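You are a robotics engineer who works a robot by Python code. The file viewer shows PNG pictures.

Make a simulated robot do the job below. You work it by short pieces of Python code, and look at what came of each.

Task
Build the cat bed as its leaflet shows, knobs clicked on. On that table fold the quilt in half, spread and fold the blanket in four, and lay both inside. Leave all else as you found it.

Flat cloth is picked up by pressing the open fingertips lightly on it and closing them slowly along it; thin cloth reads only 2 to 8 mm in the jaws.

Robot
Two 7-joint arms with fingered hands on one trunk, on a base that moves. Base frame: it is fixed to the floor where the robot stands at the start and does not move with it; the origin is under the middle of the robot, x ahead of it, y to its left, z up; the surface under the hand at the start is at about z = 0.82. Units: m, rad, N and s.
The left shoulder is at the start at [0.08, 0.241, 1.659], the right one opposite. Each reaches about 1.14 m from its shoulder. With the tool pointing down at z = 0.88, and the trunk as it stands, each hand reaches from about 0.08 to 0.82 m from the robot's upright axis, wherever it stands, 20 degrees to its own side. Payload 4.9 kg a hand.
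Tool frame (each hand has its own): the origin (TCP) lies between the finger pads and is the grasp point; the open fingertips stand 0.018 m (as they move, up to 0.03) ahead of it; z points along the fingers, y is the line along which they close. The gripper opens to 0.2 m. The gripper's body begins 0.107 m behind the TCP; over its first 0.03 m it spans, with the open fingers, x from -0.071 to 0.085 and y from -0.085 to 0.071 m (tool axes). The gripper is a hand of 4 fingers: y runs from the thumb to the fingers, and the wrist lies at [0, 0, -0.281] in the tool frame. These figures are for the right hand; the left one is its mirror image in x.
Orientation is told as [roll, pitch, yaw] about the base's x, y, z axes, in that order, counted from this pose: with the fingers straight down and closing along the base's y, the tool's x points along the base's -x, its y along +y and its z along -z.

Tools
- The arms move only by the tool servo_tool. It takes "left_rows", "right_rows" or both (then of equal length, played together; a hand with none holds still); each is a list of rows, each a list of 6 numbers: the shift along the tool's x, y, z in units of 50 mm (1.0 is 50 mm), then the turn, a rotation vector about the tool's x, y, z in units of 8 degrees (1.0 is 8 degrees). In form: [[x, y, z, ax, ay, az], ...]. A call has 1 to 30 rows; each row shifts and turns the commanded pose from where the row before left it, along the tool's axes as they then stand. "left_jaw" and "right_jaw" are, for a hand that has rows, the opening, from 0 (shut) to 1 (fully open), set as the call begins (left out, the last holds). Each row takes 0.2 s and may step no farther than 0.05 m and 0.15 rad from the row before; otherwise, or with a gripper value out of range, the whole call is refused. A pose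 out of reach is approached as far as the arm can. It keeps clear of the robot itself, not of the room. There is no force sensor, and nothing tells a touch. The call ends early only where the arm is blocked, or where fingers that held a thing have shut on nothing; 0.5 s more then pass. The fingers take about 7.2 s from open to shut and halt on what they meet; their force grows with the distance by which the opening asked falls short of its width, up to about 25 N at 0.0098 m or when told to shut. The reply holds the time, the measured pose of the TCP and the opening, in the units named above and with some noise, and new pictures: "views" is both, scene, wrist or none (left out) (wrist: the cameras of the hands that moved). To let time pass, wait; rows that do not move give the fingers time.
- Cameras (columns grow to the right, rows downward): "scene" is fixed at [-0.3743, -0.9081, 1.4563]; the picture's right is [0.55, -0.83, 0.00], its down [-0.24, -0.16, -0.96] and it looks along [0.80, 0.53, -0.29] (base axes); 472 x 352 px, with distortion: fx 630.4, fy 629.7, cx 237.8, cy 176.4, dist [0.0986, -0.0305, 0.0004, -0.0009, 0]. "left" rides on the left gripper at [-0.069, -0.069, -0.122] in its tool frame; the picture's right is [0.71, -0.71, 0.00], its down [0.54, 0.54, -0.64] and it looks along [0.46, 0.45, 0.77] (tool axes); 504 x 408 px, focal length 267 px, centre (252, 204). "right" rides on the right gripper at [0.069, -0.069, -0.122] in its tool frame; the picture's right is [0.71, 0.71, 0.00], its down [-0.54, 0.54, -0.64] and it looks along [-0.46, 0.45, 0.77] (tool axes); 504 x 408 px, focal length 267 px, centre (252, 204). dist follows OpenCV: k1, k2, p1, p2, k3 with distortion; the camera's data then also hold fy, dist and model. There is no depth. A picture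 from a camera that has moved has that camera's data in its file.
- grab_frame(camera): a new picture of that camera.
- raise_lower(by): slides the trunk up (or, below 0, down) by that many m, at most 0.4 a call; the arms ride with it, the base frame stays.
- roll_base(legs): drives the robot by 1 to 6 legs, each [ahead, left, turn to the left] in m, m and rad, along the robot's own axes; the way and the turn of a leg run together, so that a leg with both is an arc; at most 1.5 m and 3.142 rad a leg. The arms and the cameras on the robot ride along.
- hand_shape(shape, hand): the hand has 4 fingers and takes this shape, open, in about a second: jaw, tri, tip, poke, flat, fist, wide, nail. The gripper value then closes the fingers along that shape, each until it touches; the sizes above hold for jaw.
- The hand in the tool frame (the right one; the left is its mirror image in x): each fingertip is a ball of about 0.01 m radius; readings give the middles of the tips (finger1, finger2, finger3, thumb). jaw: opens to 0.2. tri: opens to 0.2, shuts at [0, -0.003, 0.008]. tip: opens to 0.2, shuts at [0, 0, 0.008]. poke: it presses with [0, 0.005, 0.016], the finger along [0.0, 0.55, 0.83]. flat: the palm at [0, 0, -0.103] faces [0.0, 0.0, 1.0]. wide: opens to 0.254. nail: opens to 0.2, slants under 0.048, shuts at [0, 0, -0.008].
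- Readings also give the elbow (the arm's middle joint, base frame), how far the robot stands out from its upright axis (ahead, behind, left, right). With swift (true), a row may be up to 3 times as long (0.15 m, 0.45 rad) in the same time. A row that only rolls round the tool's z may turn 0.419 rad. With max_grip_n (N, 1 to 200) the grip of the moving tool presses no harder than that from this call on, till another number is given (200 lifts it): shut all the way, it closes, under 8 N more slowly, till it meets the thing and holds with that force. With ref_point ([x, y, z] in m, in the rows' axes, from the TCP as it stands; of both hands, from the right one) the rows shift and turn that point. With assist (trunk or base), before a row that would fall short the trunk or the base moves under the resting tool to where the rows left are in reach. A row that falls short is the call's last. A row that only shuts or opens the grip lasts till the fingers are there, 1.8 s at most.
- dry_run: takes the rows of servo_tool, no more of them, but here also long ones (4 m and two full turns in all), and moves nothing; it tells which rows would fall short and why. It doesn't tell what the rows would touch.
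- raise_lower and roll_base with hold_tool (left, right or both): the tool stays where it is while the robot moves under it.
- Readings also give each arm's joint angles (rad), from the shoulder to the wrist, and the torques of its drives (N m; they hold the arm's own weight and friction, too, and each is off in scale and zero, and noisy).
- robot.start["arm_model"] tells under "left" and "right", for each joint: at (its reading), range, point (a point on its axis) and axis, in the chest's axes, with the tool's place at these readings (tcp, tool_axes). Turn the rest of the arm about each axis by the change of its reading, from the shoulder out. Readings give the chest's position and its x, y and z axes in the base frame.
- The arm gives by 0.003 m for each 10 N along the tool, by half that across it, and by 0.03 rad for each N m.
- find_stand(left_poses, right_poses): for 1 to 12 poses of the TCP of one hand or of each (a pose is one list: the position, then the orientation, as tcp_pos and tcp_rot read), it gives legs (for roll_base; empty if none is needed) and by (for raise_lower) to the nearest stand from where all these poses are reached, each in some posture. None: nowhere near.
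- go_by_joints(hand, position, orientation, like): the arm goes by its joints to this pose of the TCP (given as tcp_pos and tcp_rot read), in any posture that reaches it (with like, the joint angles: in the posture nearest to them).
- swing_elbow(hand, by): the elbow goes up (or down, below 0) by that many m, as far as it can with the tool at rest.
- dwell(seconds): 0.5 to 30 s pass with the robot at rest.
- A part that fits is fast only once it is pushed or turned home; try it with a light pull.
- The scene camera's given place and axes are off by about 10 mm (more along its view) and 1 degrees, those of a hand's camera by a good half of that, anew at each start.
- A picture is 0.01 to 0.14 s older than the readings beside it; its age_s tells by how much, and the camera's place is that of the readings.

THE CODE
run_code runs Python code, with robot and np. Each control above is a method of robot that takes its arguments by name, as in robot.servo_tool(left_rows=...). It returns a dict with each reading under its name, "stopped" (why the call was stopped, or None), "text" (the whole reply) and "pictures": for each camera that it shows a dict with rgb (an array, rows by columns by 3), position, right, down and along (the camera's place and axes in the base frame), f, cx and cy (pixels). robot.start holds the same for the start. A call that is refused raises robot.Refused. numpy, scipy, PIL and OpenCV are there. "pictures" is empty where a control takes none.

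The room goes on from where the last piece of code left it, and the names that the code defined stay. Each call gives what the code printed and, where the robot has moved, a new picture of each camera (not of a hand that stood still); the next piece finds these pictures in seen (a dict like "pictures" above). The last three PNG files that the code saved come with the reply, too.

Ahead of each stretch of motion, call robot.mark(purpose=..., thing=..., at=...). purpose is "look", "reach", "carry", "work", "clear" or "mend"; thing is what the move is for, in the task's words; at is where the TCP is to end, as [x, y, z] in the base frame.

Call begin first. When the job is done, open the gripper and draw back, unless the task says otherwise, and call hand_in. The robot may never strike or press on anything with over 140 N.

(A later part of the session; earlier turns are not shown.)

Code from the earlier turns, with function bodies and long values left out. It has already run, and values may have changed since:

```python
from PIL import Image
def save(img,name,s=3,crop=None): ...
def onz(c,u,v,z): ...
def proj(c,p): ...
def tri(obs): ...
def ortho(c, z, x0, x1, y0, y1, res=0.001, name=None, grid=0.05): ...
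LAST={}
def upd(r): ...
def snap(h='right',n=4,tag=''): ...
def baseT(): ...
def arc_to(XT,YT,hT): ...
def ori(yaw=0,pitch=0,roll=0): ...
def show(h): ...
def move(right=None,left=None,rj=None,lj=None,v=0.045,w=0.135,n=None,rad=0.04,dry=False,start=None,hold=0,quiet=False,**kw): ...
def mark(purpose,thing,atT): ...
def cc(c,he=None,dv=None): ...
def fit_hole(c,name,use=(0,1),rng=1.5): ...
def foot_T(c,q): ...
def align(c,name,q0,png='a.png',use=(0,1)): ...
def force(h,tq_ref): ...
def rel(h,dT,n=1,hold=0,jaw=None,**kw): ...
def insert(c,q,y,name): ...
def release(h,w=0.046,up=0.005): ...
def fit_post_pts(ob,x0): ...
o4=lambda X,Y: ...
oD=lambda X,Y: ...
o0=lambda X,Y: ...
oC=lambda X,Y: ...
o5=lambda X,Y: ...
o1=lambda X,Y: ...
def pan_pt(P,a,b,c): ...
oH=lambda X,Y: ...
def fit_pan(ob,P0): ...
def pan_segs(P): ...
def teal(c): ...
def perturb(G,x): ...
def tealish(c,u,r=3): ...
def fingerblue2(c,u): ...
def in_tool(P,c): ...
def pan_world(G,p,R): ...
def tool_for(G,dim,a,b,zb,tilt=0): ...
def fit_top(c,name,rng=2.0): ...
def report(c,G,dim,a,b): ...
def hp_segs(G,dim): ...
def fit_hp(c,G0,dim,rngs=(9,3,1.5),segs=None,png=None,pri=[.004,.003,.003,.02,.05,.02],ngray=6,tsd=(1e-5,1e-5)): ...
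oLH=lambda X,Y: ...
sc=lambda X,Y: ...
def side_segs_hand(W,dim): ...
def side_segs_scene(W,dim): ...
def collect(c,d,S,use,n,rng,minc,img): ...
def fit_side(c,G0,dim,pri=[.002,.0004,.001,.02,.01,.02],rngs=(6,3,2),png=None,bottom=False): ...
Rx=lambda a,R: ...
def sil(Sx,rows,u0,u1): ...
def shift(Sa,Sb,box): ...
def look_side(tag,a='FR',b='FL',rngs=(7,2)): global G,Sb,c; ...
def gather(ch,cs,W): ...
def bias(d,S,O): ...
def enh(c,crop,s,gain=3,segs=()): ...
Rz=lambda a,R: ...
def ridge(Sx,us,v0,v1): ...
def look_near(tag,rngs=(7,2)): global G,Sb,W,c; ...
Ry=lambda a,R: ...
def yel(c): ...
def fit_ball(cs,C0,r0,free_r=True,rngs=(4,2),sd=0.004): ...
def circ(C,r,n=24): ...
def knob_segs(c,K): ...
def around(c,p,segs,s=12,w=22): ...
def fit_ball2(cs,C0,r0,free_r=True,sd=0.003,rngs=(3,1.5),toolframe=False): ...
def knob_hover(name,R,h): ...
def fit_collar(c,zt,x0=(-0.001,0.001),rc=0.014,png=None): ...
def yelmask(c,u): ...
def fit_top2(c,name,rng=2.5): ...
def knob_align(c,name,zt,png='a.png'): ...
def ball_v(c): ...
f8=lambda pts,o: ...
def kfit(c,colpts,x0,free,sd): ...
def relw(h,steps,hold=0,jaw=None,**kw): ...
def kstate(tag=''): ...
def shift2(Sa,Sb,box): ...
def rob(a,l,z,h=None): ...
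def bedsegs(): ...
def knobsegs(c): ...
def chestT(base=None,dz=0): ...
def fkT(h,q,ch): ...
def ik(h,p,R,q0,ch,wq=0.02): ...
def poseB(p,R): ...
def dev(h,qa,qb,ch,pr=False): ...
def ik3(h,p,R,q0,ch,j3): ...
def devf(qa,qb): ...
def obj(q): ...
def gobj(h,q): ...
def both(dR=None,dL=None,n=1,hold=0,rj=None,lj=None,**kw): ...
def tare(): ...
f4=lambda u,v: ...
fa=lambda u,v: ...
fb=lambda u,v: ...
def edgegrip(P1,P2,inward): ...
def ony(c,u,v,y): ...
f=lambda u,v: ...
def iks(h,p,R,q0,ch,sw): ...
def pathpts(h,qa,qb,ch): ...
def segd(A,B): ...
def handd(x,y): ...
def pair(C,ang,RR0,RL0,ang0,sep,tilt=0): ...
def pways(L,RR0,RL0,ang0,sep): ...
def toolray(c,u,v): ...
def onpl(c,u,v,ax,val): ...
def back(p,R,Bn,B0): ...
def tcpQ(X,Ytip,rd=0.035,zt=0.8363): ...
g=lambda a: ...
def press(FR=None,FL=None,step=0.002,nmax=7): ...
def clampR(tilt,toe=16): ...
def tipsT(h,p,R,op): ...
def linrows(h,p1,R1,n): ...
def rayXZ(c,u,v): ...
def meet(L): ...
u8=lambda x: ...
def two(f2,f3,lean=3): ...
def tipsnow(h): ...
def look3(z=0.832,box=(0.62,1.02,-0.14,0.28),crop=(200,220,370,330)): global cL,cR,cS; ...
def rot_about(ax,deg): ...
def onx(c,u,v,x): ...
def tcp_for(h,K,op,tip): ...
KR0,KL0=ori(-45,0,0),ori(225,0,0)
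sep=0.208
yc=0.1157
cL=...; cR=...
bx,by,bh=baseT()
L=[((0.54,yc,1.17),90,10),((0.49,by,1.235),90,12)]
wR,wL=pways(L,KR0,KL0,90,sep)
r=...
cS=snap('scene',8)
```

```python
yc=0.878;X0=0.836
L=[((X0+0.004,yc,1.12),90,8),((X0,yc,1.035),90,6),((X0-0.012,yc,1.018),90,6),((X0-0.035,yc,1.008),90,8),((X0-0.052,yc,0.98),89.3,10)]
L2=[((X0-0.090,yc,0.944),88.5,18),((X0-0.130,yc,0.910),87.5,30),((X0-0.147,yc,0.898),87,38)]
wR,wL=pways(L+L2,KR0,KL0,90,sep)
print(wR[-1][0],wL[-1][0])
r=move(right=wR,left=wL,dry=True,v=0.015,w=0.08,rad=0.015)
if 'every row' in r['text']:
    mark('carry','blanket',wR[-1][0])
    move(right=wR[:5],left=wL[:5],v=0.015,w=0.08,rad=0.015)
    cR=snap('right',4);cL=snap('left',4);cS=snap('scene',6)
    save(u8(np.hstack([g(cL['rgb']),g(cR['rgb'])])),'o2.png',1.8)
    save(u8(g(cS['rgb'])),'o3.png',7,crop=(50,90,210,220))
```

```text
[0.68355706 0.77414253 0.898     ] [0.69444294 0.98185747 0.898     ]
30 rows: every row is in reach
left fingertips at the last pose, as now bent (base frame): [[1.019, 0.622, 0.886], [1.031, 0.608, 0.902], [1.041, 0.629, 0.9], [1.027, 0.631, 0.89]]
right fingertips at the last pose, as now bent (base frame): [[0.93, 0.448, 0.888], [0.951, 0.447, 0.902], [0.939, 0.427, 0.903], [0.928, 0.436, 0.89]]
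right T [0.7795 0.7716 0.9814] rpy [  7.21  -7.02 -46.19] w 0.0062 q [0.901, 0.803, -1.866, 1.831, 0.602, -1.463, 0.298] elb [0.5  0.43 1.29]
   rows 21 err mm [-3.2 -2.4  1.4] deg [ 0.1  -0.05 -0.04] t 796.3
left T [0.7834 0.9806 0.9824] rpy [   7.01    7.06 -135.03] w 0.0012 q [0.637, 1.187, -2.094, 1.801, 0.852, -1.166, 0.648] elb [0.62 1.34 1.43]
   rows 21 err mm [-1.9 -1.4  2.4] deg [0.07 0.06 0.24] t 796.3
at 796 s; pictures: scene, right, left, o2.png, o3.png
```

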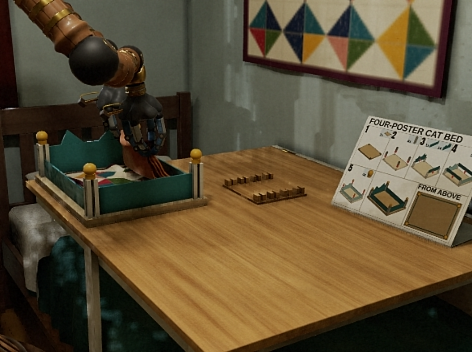

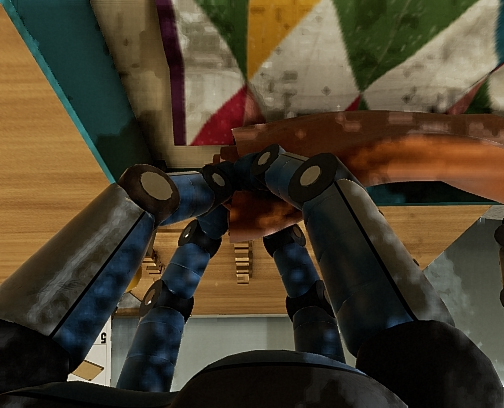

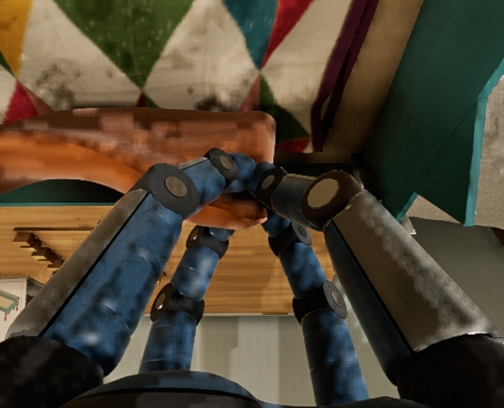

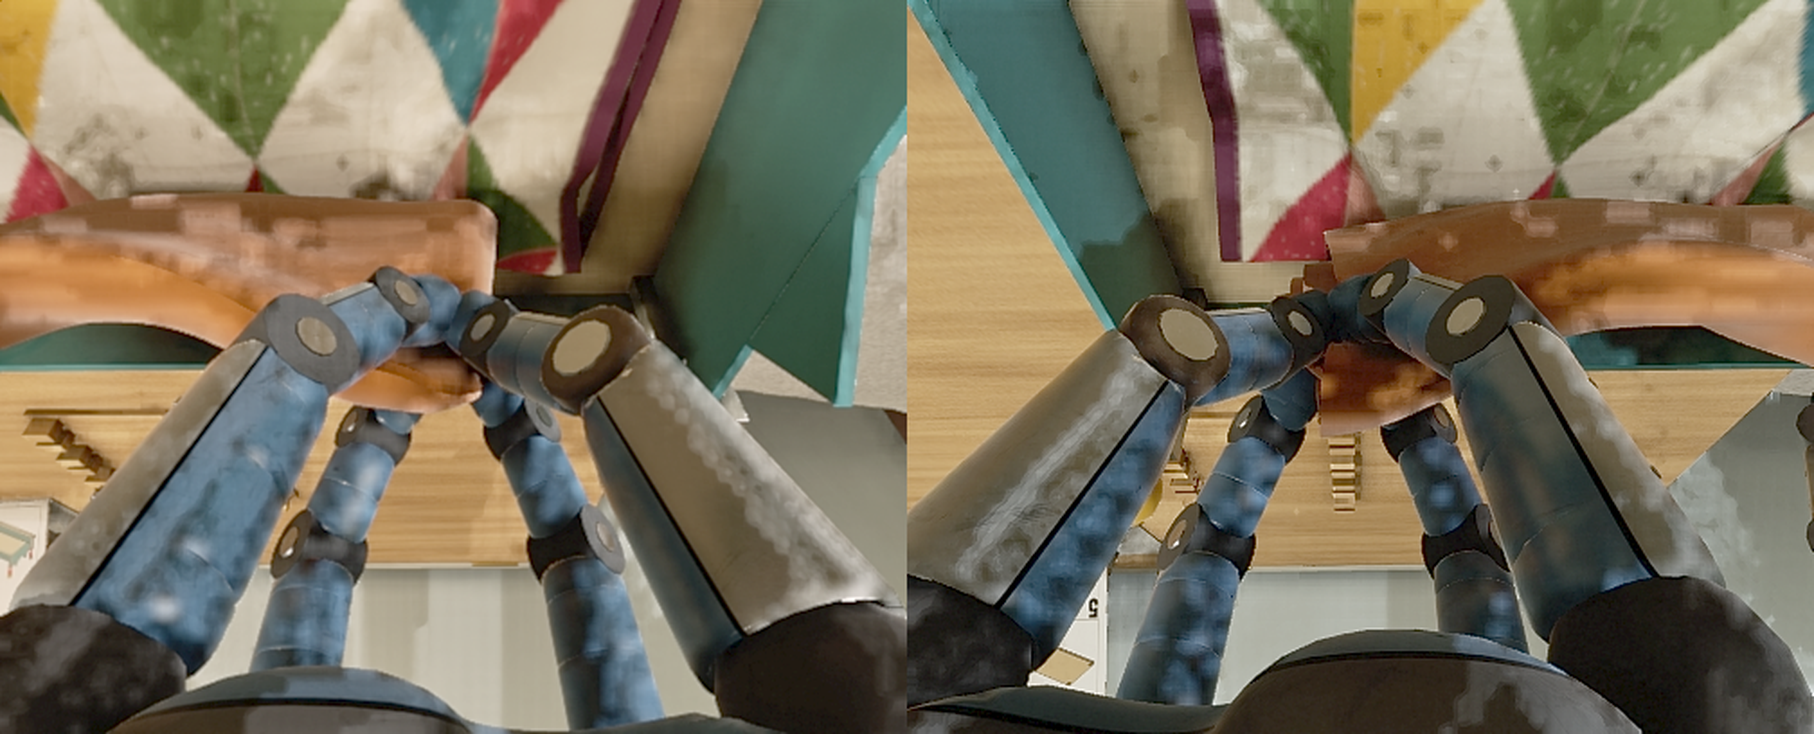

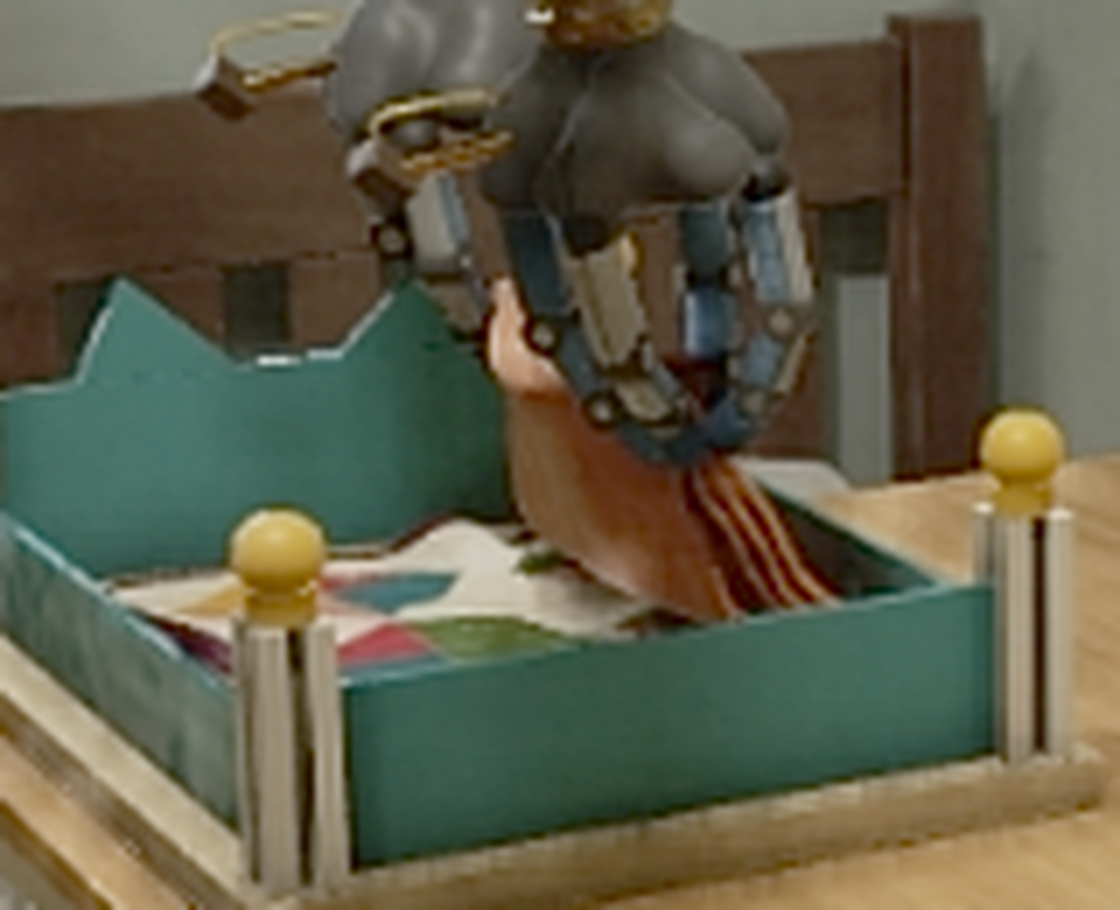

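```python
for nm,u,v in [('L4',730,615),('L3',775,607),('L2',812,603),('L1',838,598),('L4top',695,470),('L1top',735,465)]:
    print(nm,ony(cc(cS),50+u/7,90+v/7,0.757).round(4))
for z in (0.856,0.865): print(onz(cc(cR),232,129,z).round(4),onz(cc(cR),221,147,z).round(4),onz(cc(cR),380,111,z).round(4),onz(cc(cL),262,112,z).round(4),onz(cc(cR),175,145,z).round(4))
```

```text
L4 [0.7947 0.757  0.8902]
L3 [0.8164 0.757  0.8906]
L2 [0.8345 0.757  0.8897]
L1 [0.8473 0.757  0.8901]
L4top [0.7802 0.757  0.9585]
L1top [0.7991 0.757  0.9582]
[0.8199 0.7617 0.856 ] [0.8423 0.7485 0.856 ] [0.8016 0.9035 0.856 ] [0.8045 0.9906 0.856 ] [0.839  0.7002 0.856 ]
[0.8137 0.7624 0.865 ] [0.8351 0.7498 0.865 ] [0.7961 0.8986 0.865 ] [0.7991 0.9902 0.865 ] [0.832  0.7033 0.865 ]
at 796 s; pictures: none, as the robot has not moved
```

```python
L2=[((0.745,0.876,0.946),89.5,18),((0.705,0.876,0.913),89.5,30),((0.686,0.876,0.897),89.5,38)]
wR,wL=pways(L2,KR0,KL0,90,sep)
r=move(right=wR,left=wL,dry=True,v=0.012,w=0.06,rad=0.015)
if 'every row' in r['text']:
    mark('carry','blanket',wR[-1][0])
    move(right=wR,left=wL,v=0.012,w=0.06,rad=0.015)
    cR=snap('right',4);cL=snap('left',4);cS=snap('scene',6)
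    save(u8(np.hstack([g(cL['rgb']),g(cR['rgb'])])),'o2.png',1.8)
    save(u8(g(cS['rgb'])),'o3.png',6,crop=(20,90,210,230))
    print(tipsnow('right').round(3),tipsnow('left').round(3),cc(cR)['position'],cc(cL)['position'])
```

```text
13 rows: every row is in reach
left fingertips at the last pose, as now bent (base frame): [[1.014, 0.624, 0.882], [1.027, 0.61, 0.898], [1.035, 0.632, 0.896], [1.022, 0.633, 0.886]]
right fingertips at the last pose, as now bent (base frame): [[0.933, 0.447, 0.885], [0.955, 0.447, 0.899], [0.944, 0.426, 0.901], [0.933, 0.434, 0.888]]
right T [0.684  0.772  0.8978] rpy [ 28.85 -25.65 -52.32] w 0.0062 q [1.213, 0.724, -2.505, 1.908, -0.271, -1.215, 0.752] elb [0.39 0.4  1.26]
   rows 13 err mm [-1.1 -0.   0.8] deg [ 0.09  0.14 -0.09] t 799.3
left T [0.6862 0.9803 0.8968] rpy [  29.06   25.62 -128.79] w 0.0008 q [0.768, 0.92, -2.489, 1.887, -0.133, -1.299, 1.138] elb [0.53 1.35 1.32]
   rows 13 err mm [-0.7  0.3 -0.2] deg [-0.22  0.02 -0.11] t 799.3
[[0.681 0.779 0.887]
 [0.701 0.787 0.901]
 [0.7   0.763 0.901]
 [0.684 0.767 0.89 ]] [[0.684 0.974 0.883]
 [0.702 0.967 0.899]
 [0.701 0.989 0.897]
 [0.687 0.986 0.886]] [0.53186888 0.78095469 0.93383425] [0.53433433 0.98204268 0.933     ]
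at 799 s; pictures: scene, right, left, o2.png, o3.png
```

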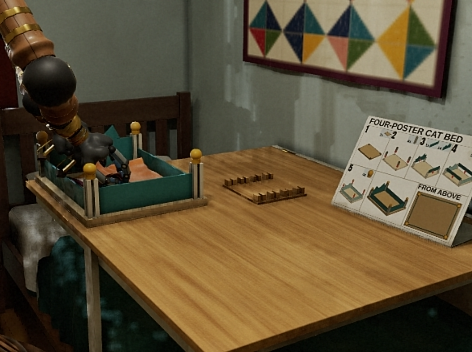

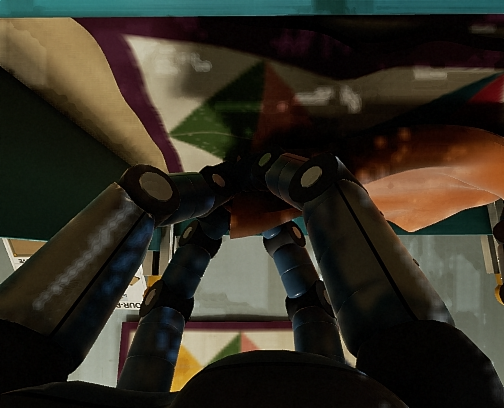

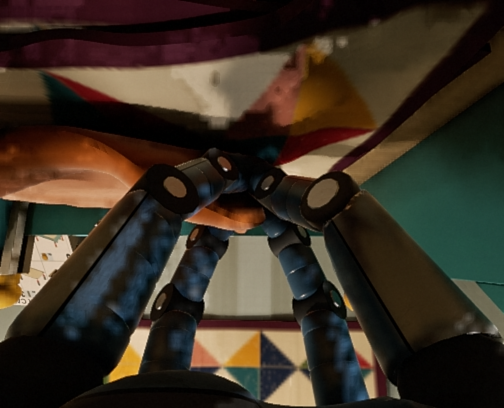

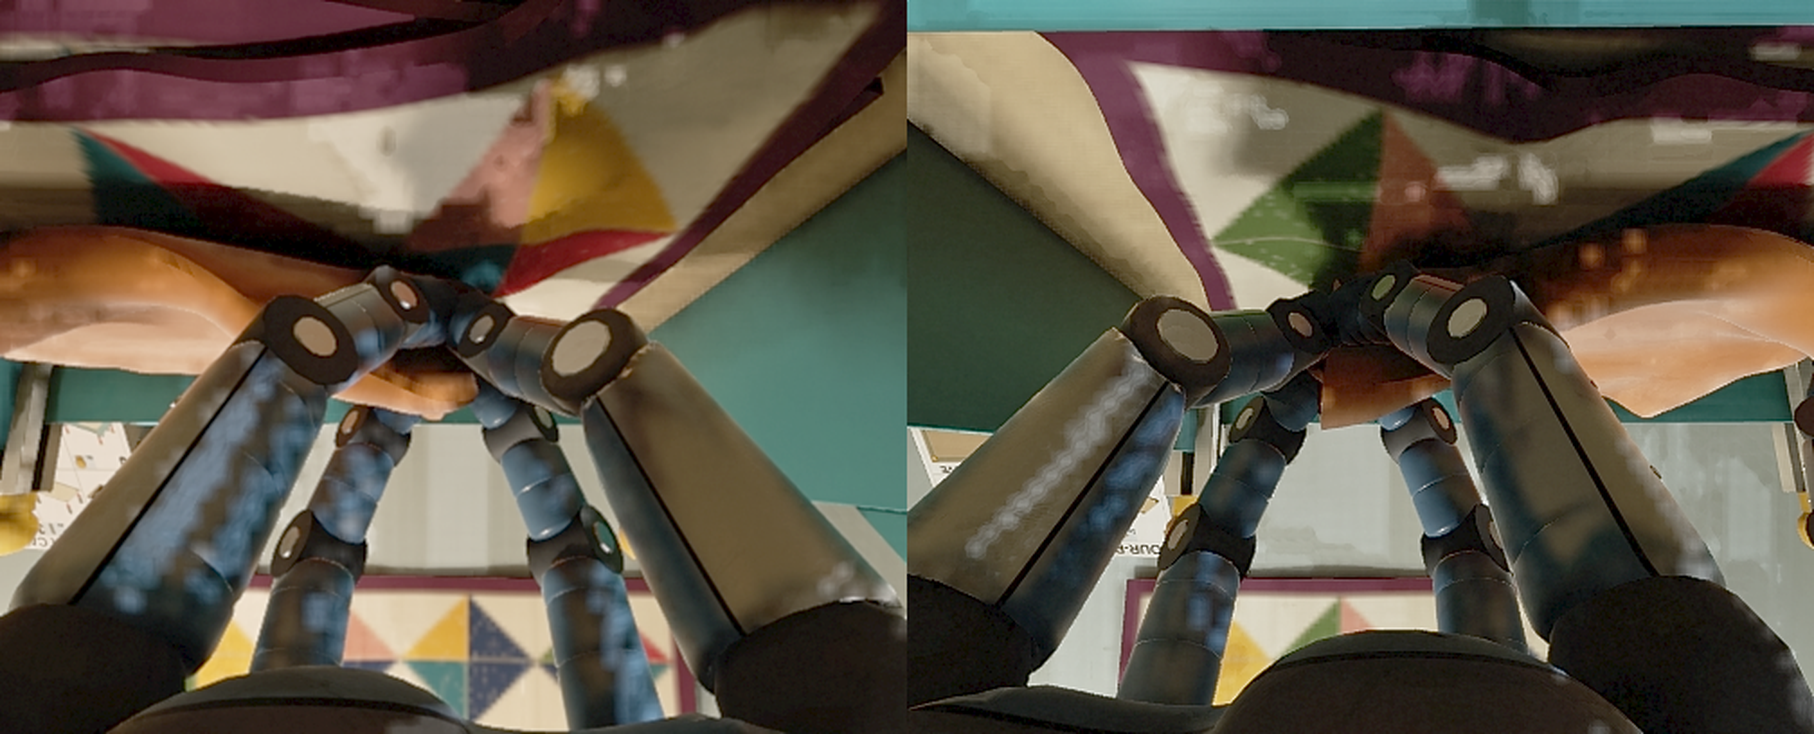

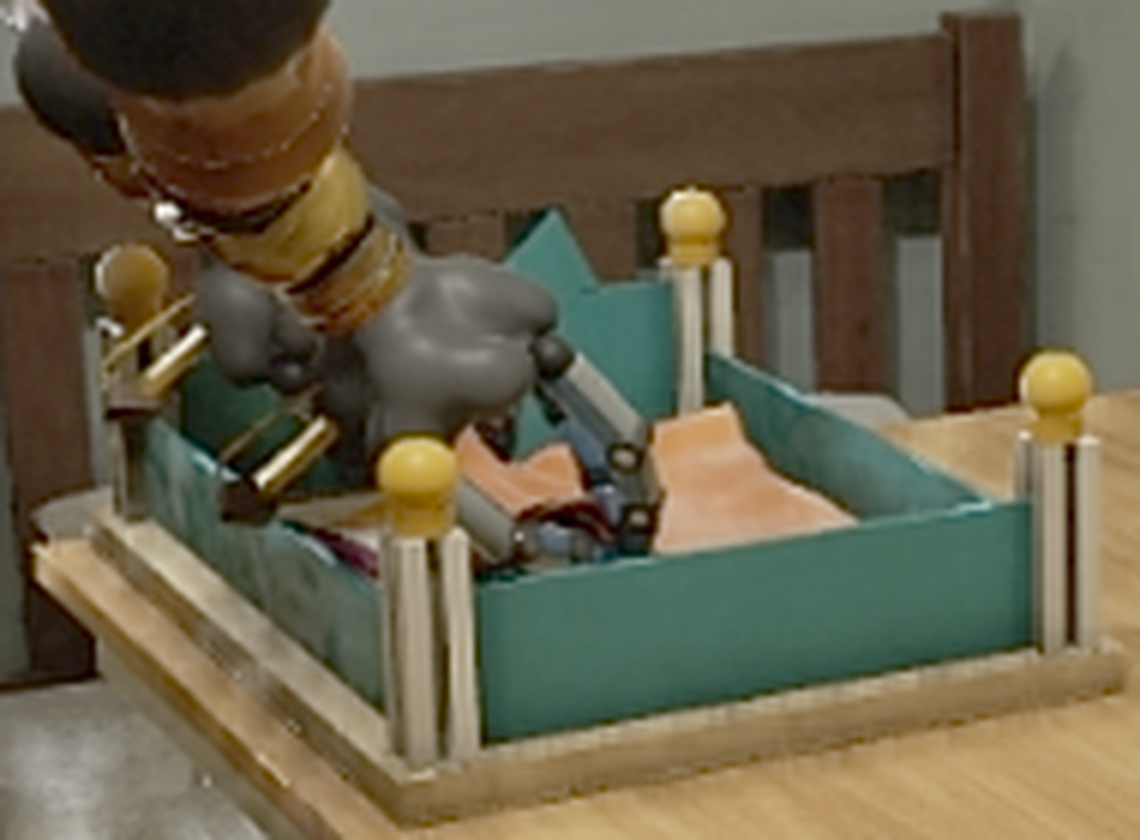

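```python
C0=np.array([0.686,0.876,0.897])
def pw(dx,dz,out,tilt):
    return pair(C0+[dx,0.002*(out>0),dz],89.5,KR0,KL0,90,sep+2*out,tilt)
P1=[pw(-0.004,0.004,0.012,38)]
P2=[pw(-0.028,0.014,0.014,33),pw(-0.052,0.04,0.014,26),pw(-0.066,0.085,0.01,16),pw(-0.06,0.15,0.01,5)]
r=move(right=[p[0] for p in P1+P2],left=[p[1] for p in P1+P2],dry=True,v=0.012,w=0.06,rad=0.012)
if 'every row' in r['text']:
    mark('clear','blanket',P2[-1][0][0])
    move(right=[P1[0][0]],left=[P1[0][1]],n=7,rj=0.042,lj=0.042,hold=1)
    print(LAST['right_gripper_width'],LAST['left_gripper_width'])
    if min(LAST['right_gripper_width'],LAST['left_gripper_width'])>0.03:
        move(right=[p[0] for p in P2[:2]],left=[p[1] for p in P2[:2]],v=0.01,w=0.06,rad=0.012)
    cR=snap('right',4);cL=snap('left',4);cS=snap('scene',6)
    save(u8(np.hstack([g(cL['rgb']),g(cR['rgb'])])),'o2.png',1.8)
    save(u8(g(cS['rgb'])),'o3.png',6,crop=(20,90,210,230))
```

```text
18 rows: every row is in reach
left fingertips at the last pose, as now bent (base frame): [[0.957, 0.661, 1.036], [0.975, 0.645, 1.04], [0.983, 0.666, 1.039], [0.966, 0.67, 1.037]]
right fingertips at the last pose, as now bent (base frame): [[0.871, 0.466, 1.038], [0.896, 0.463, 1.039], [0.886, 0.441, 1.04], [0.871, 0.453, 1.039]]
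right T [0.6818 0.7619 0.9006] rpy [ 28.9  -25.69 -52.34] w 0.0421 q [1.229, 0.747, -2.519, 1.925, -0.269, -1.21, 0.759] elb [0.39 0.39 1.26]
   rows 8 err mm [ 0.8 -0.1 -0.4] deg [ 0.08  0.09 -0.09] t 801.9
left T [0.6827 0.9932 0.9007] rpy [  28.92   26.06 -128.87] w 0.0417 q [0.791, 0.939, -2.513, 1.909, -0.143, -1.304, 1.141] elb [0.53 1.36 1.32]
   rows 8 err mm [-0.3 -0.8 -0.3] deg [ 0.2  -0.16 -0.13] t 801.9
0.0421 0.0417
right T [0.6328 0.7597 0.9368] rpy [ 19.21 -18.19 -48.37] w 0.0421 q [1.236, 0.806, -2.484, 2.096, 0.002, -1.34, 0.651] elb [0.4  0.37 1.28]
   rows 8 err mm [-0.2 -0.3 -0.2] deg [ 0.02 -0.21  0.24] t 803.8
left T [0.6354 0.996  0.9371] rpy [  18.94   17.98 -132.36] w 0.0417 q [0.815, 1.016, -2.466, 2.079, 0.131, -1.332, 1.051] elb [0.54 1.38 1.35]
   rows 8 err mm [0.4 0.  0.1] deg [-0.    0.11  0.11] t 803.8
at 804 s; pictures: scene, right, left, o2.png, o3.png
```

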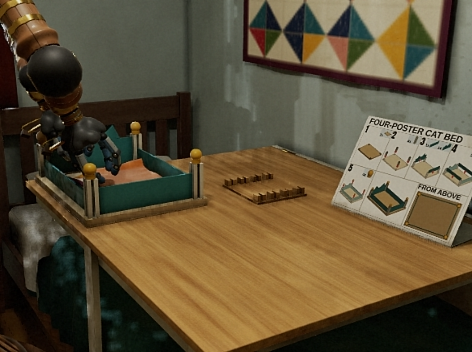

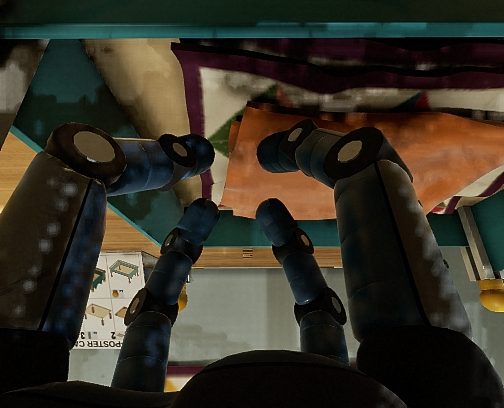

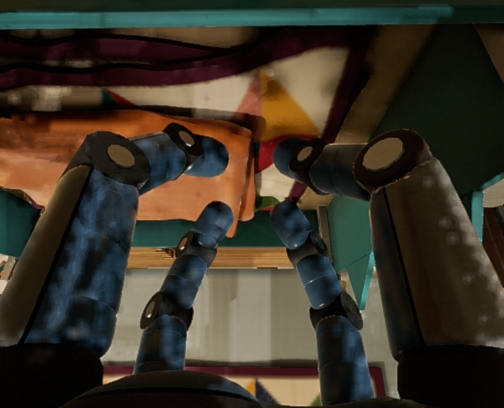

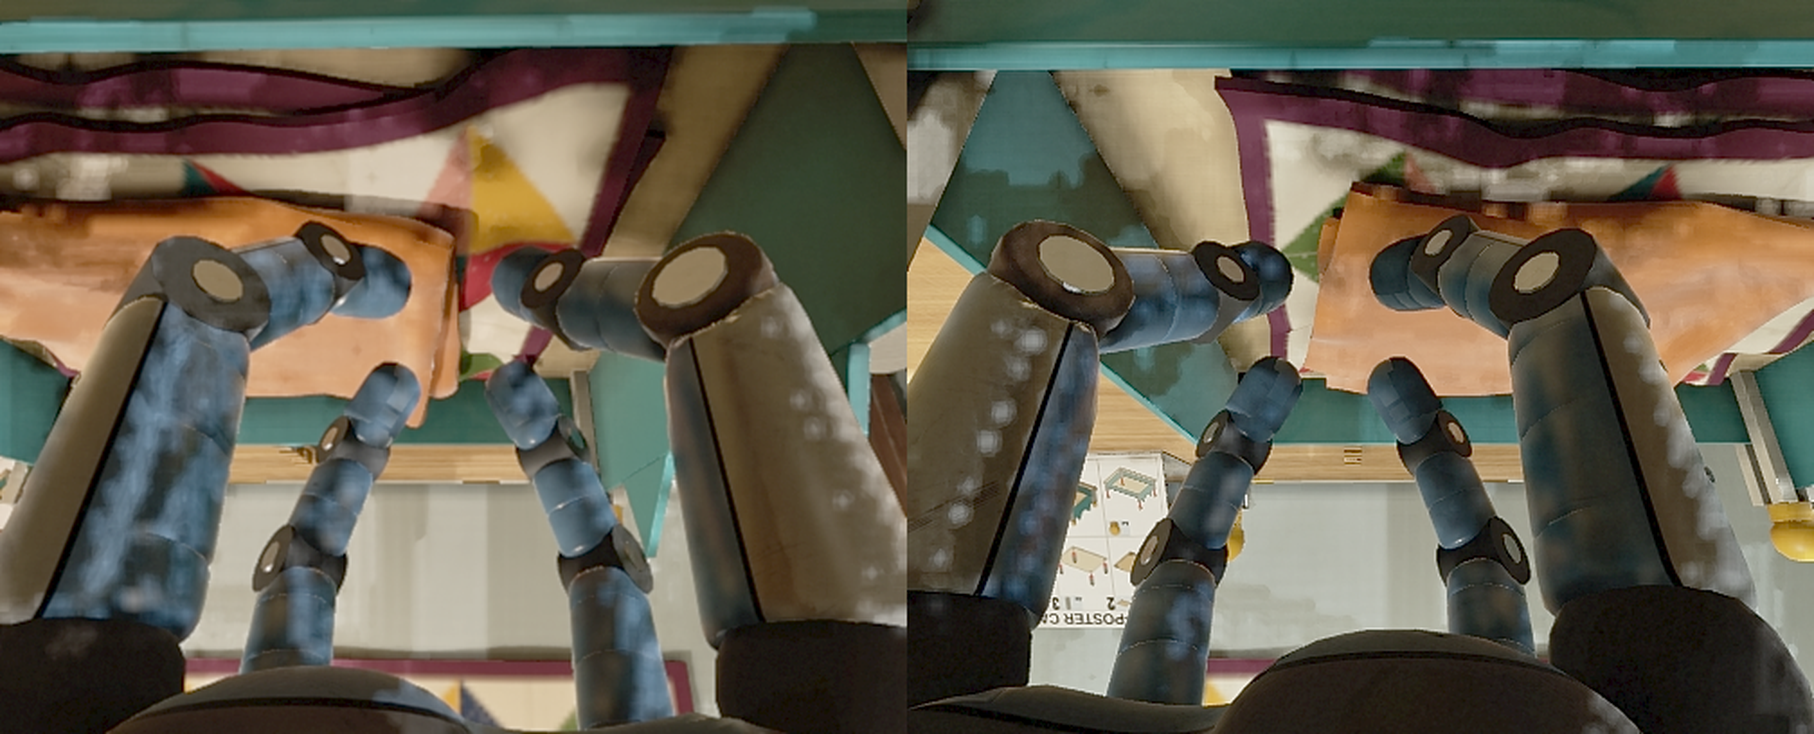

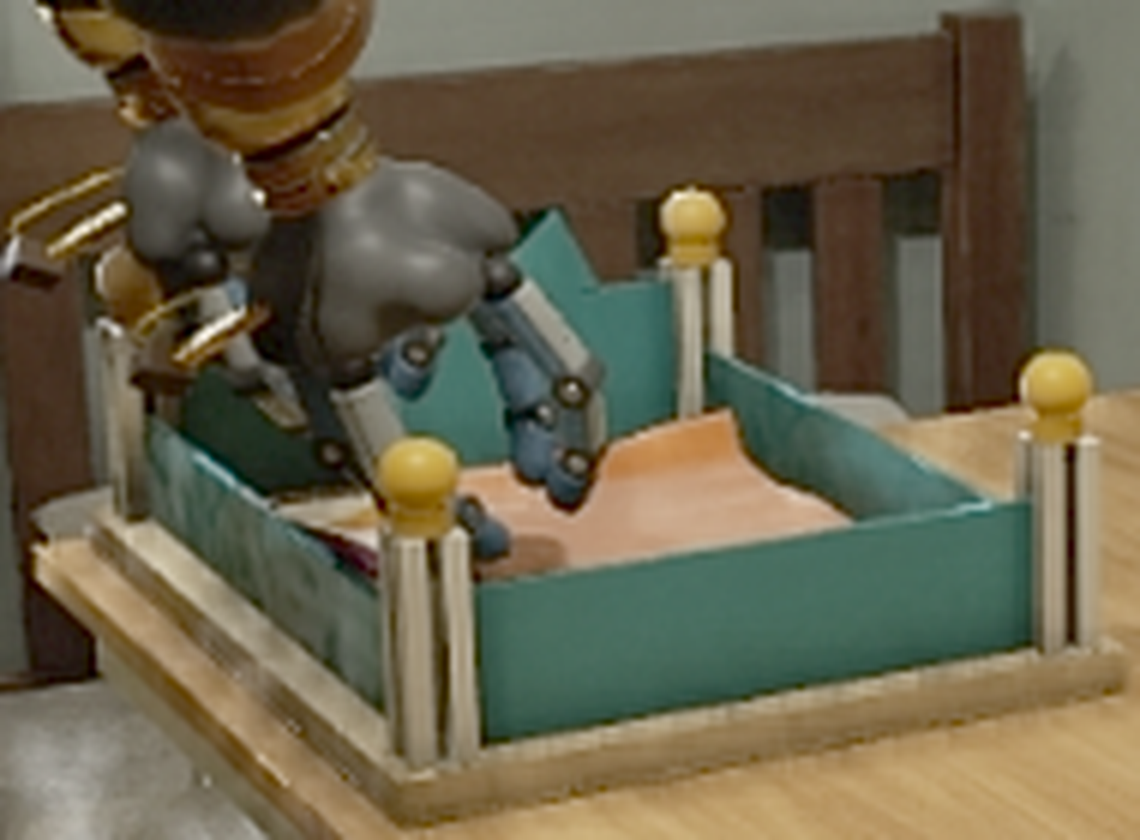

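```python
P3=[pw(-0.06,0.09,0.012,16),pw(-0.06,0.15,0.015,4),pw(-0.065,0.22,0.03,-8)]
r=move(right=[p[0] for p in P3],left=[p[1] for p in P3],dry=True,v=0.02,w=0.08,rad=0.02)
if 'every row' in r['text']:
    mark('clear','blanket',P3[-1][0][0])
    move(right=[P3[0][0],P3[1][0]],left=[P3[0][1],P3[1][1]],v=0.025,w=0.1,rad=0.02,quiet=True)
    move(right=[P3[2][0]],left=[P3[2][1]],rj=0.12,lj=0.12,n=14)
    cR=snap('right',6);cL=snap('left',6);cS=snap('scene',8)
    box=(0.50,0.95,0.60,1.17)
    Image.fromarray(u8(np.hstack([g(ortho(cc(c),0.868,*box,0.0007,None,0.05)) for c in (cL,cR)]))).save('o1.png')
    save(u8(np.hstack([g(cL['rgb']),g(cR['rgb'])])),'o2.png',1.8)
    save(u8(g(cS['rgb'])),'o3.png',6,crop=(20,90,210,230))
```

```text
11 rows: every row is in reach
left fingertips at the last pose, as now bent (base frame): [[0.942, 0.673, 1.112], [0.982, 0.656, 1.106], [1.0, 0.696, 1.106], [0.96, 0.714, 1.112]]
right fingertips at the last pose, as now bent (base frame): [[0.851, 0.469, 1.112], [0.891, 0.452, 1.106], [0.873, 0.411, 1.106], [0.834, 0.429, 1.112]]
right T [0.6205 0.7435 1.1171] rpy [ -5.24   5.43 -45.74] w 0.1193 q [0.99, 1.047, -1.904, 2.244, 1.091, -1.689, 0.553] elb [0.52 0.35 1.38]
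   rows 14 err mm [ 0.7 -0.5  0.1] deg [ 0.15 -0.47  0.  ] t 808.9
left T [0.6221 1.0115 1.1168] rpy [  -5.71   -5.63 -135.23] w 0.1201 q [0.82, 1.278, -1.991, 2.217, 1.218, -1.445, 0.679] elb [0.59 1.41 1.47]
   rows 14 err mm [-0.1 -0.5 -0.2] deg [ 0.03  0.02 -0.01] t 808.9
at 809 s; pictures: scene, right, left, o1.png, o2.png, o3.png
```

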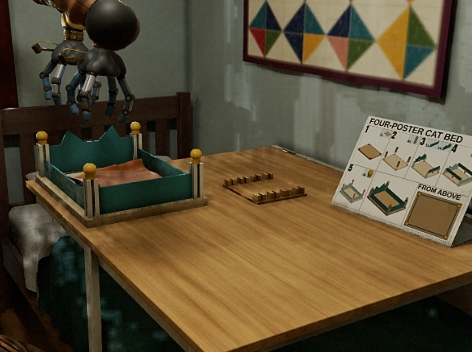

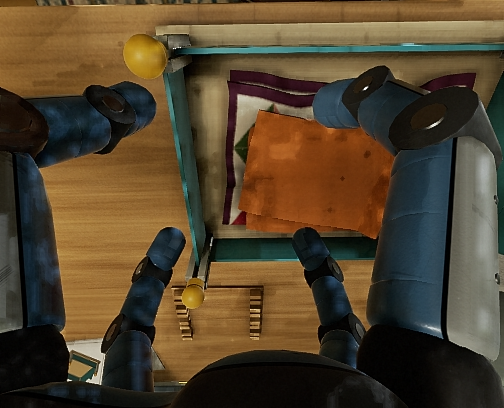

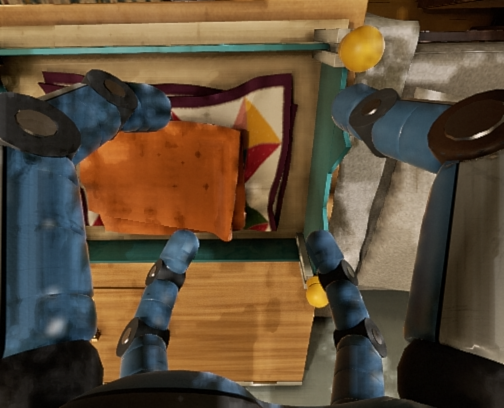

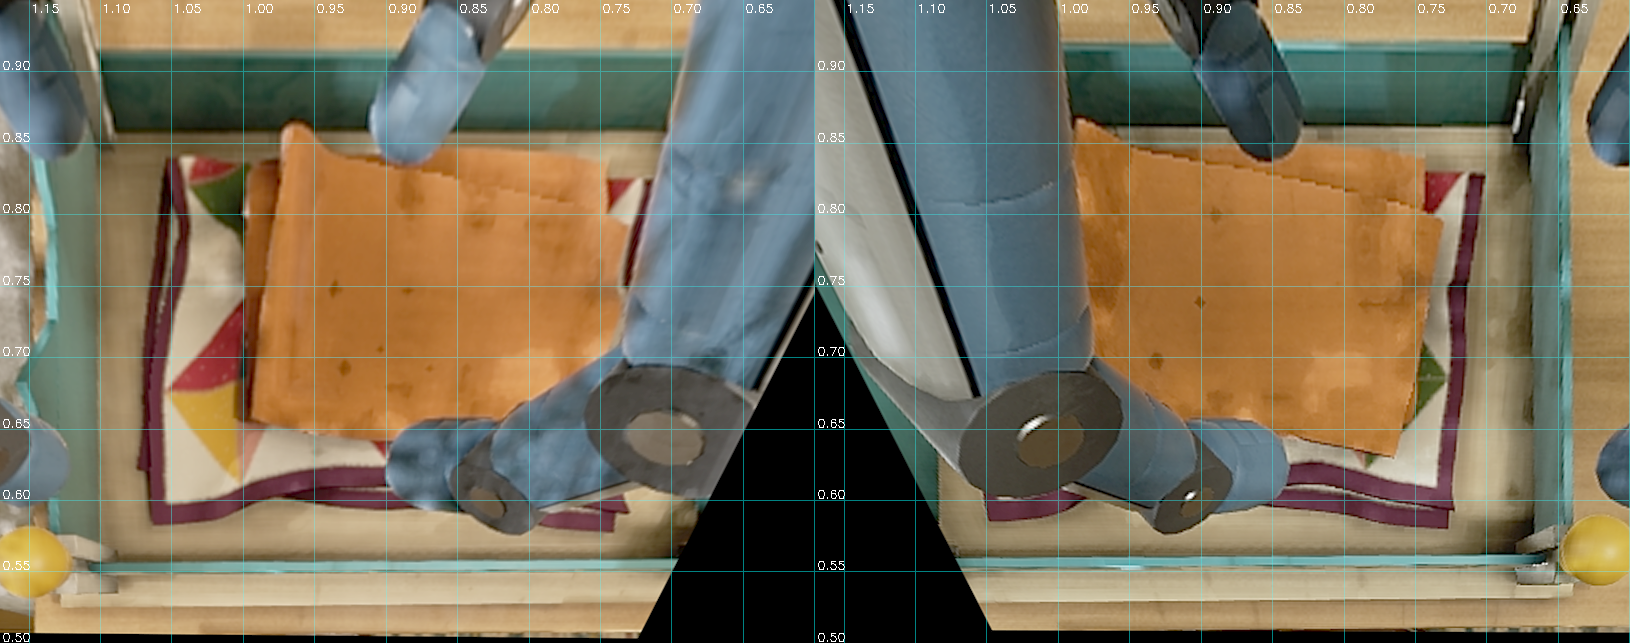

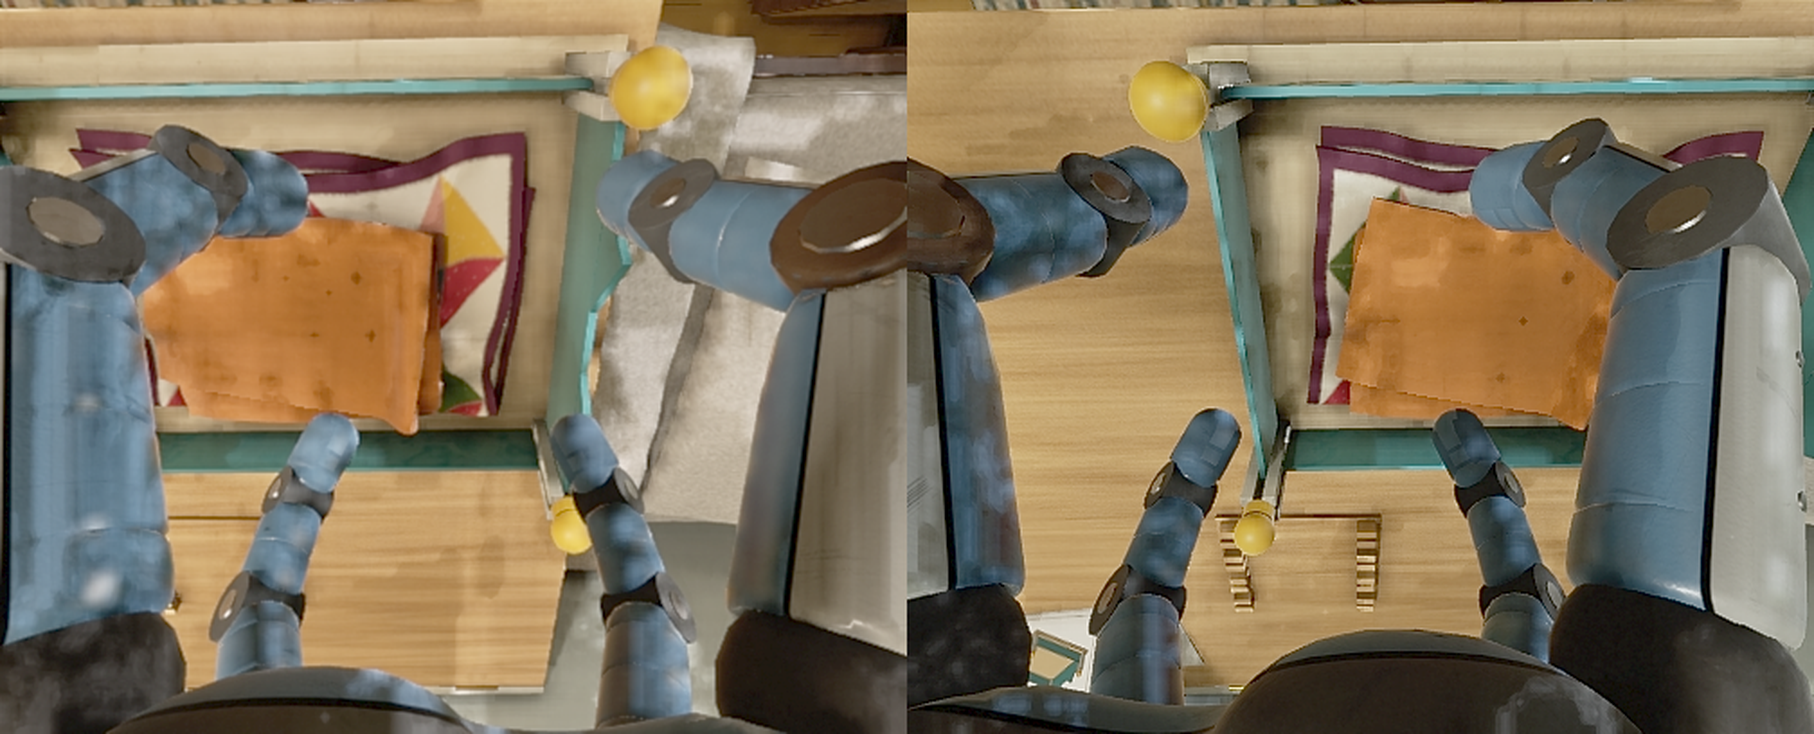

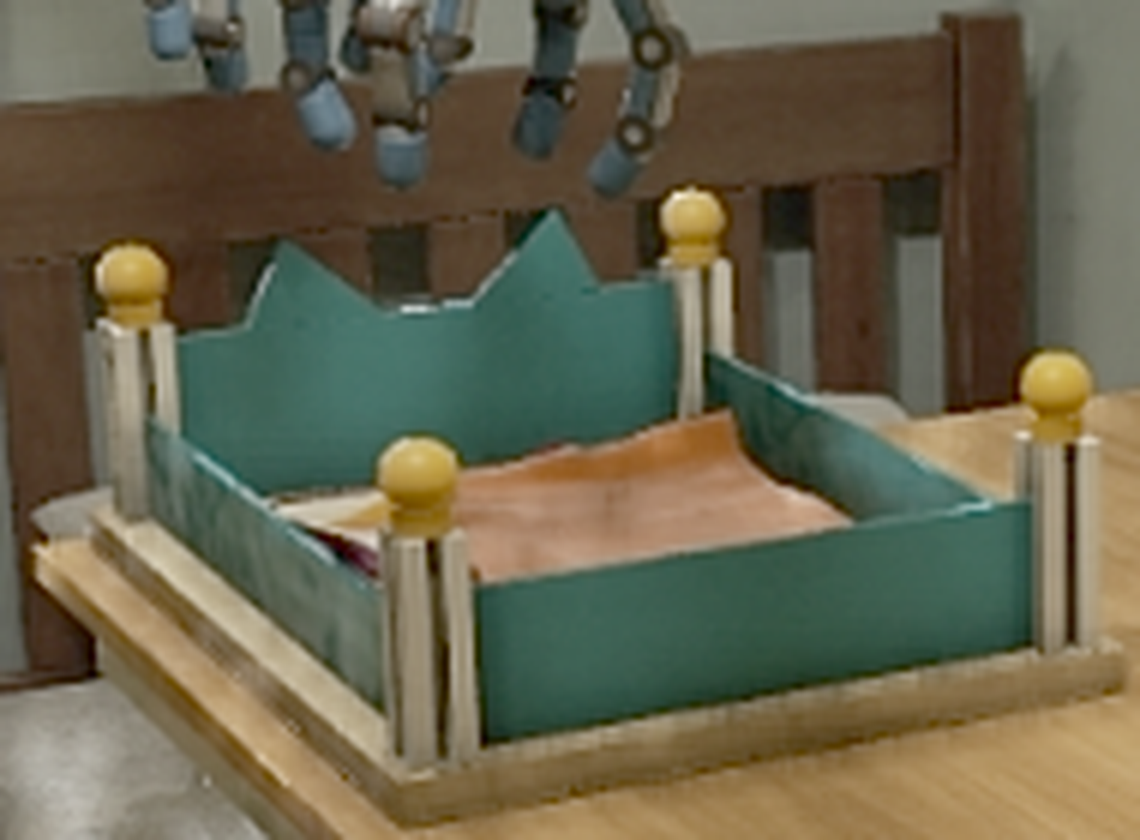

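```python
save(u8(np.hstack([g(cL['rgb'])[100:260,170:310],g(cR['rgb'])[100:260,210:400]])),'o1.png',5.5)
save(u8(g(cS['rgb'])),'o2.png',14,crop=(85,140,170,195))
print('E',tri([(cc(cL),230.5,240.5),(cc(cS),141.3,158.7)]),tri([(cc(cL),230.5,240.5),(cc(cR),377,238)]))
print('K1',onz(cc(cR),238.5,209,0.868).round(4),'K2',onz(cc(cR),246,229,0.862).round(4))
for nm,(u,v) in dict(NL=(131,278),NR=(418,472),FL=(692,217),FR=(1055,386)).items(): print(nm,onz(cc(cS),20+u/6,90+v/6,0.979).round(3))
print('NR',tri([(cc(cR),145.5,56),(cc(cS),20+418/6,90+472/6)]),'FR',tri([(cc(cR),193,297),(cc(cS),20+1055/6,90+386/6)]))
print('NL',tri([(cc(cL),362,48),(cc(cS),20+131/6,90+278/6)]),'FL',tri([(cc(cL),318,296),(cc(cS),20+692/6,90+217/6)]))
```

```text
E (array([0.84460021, 0.97284887, 0.89161668]), [0.0014, 0.0014]) (array([0.84261785, 0.97323094, 0.89331025]), [0.001, 0.001])
K1 [0.7968 0.7318 0.868 ] K2 [0.8456 0.7439 0.862 ]
NL [0.553 1.09  0.979]
NR [0.561 0.657 0.979]
FL [0.878 1.091 0.979]
FR [0.883 0.65  0.979]
NR (array([0.5590923 , 0.65885489, 0.97843187]), [0.0022, 0.0022]) FR (array([0.88922395, 0.66065789, 0.97626453]), [0.0006, 0.0006])
NL (array([0.55510059, 1.11039212, 0.97457378]), [0.0034, 0.0034]) FL (array([0.88725293, 1.1133667 , 0.97381791]), [0.0002, 0.0002])
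at 809 s; pictures: o1.png, o2.png
```

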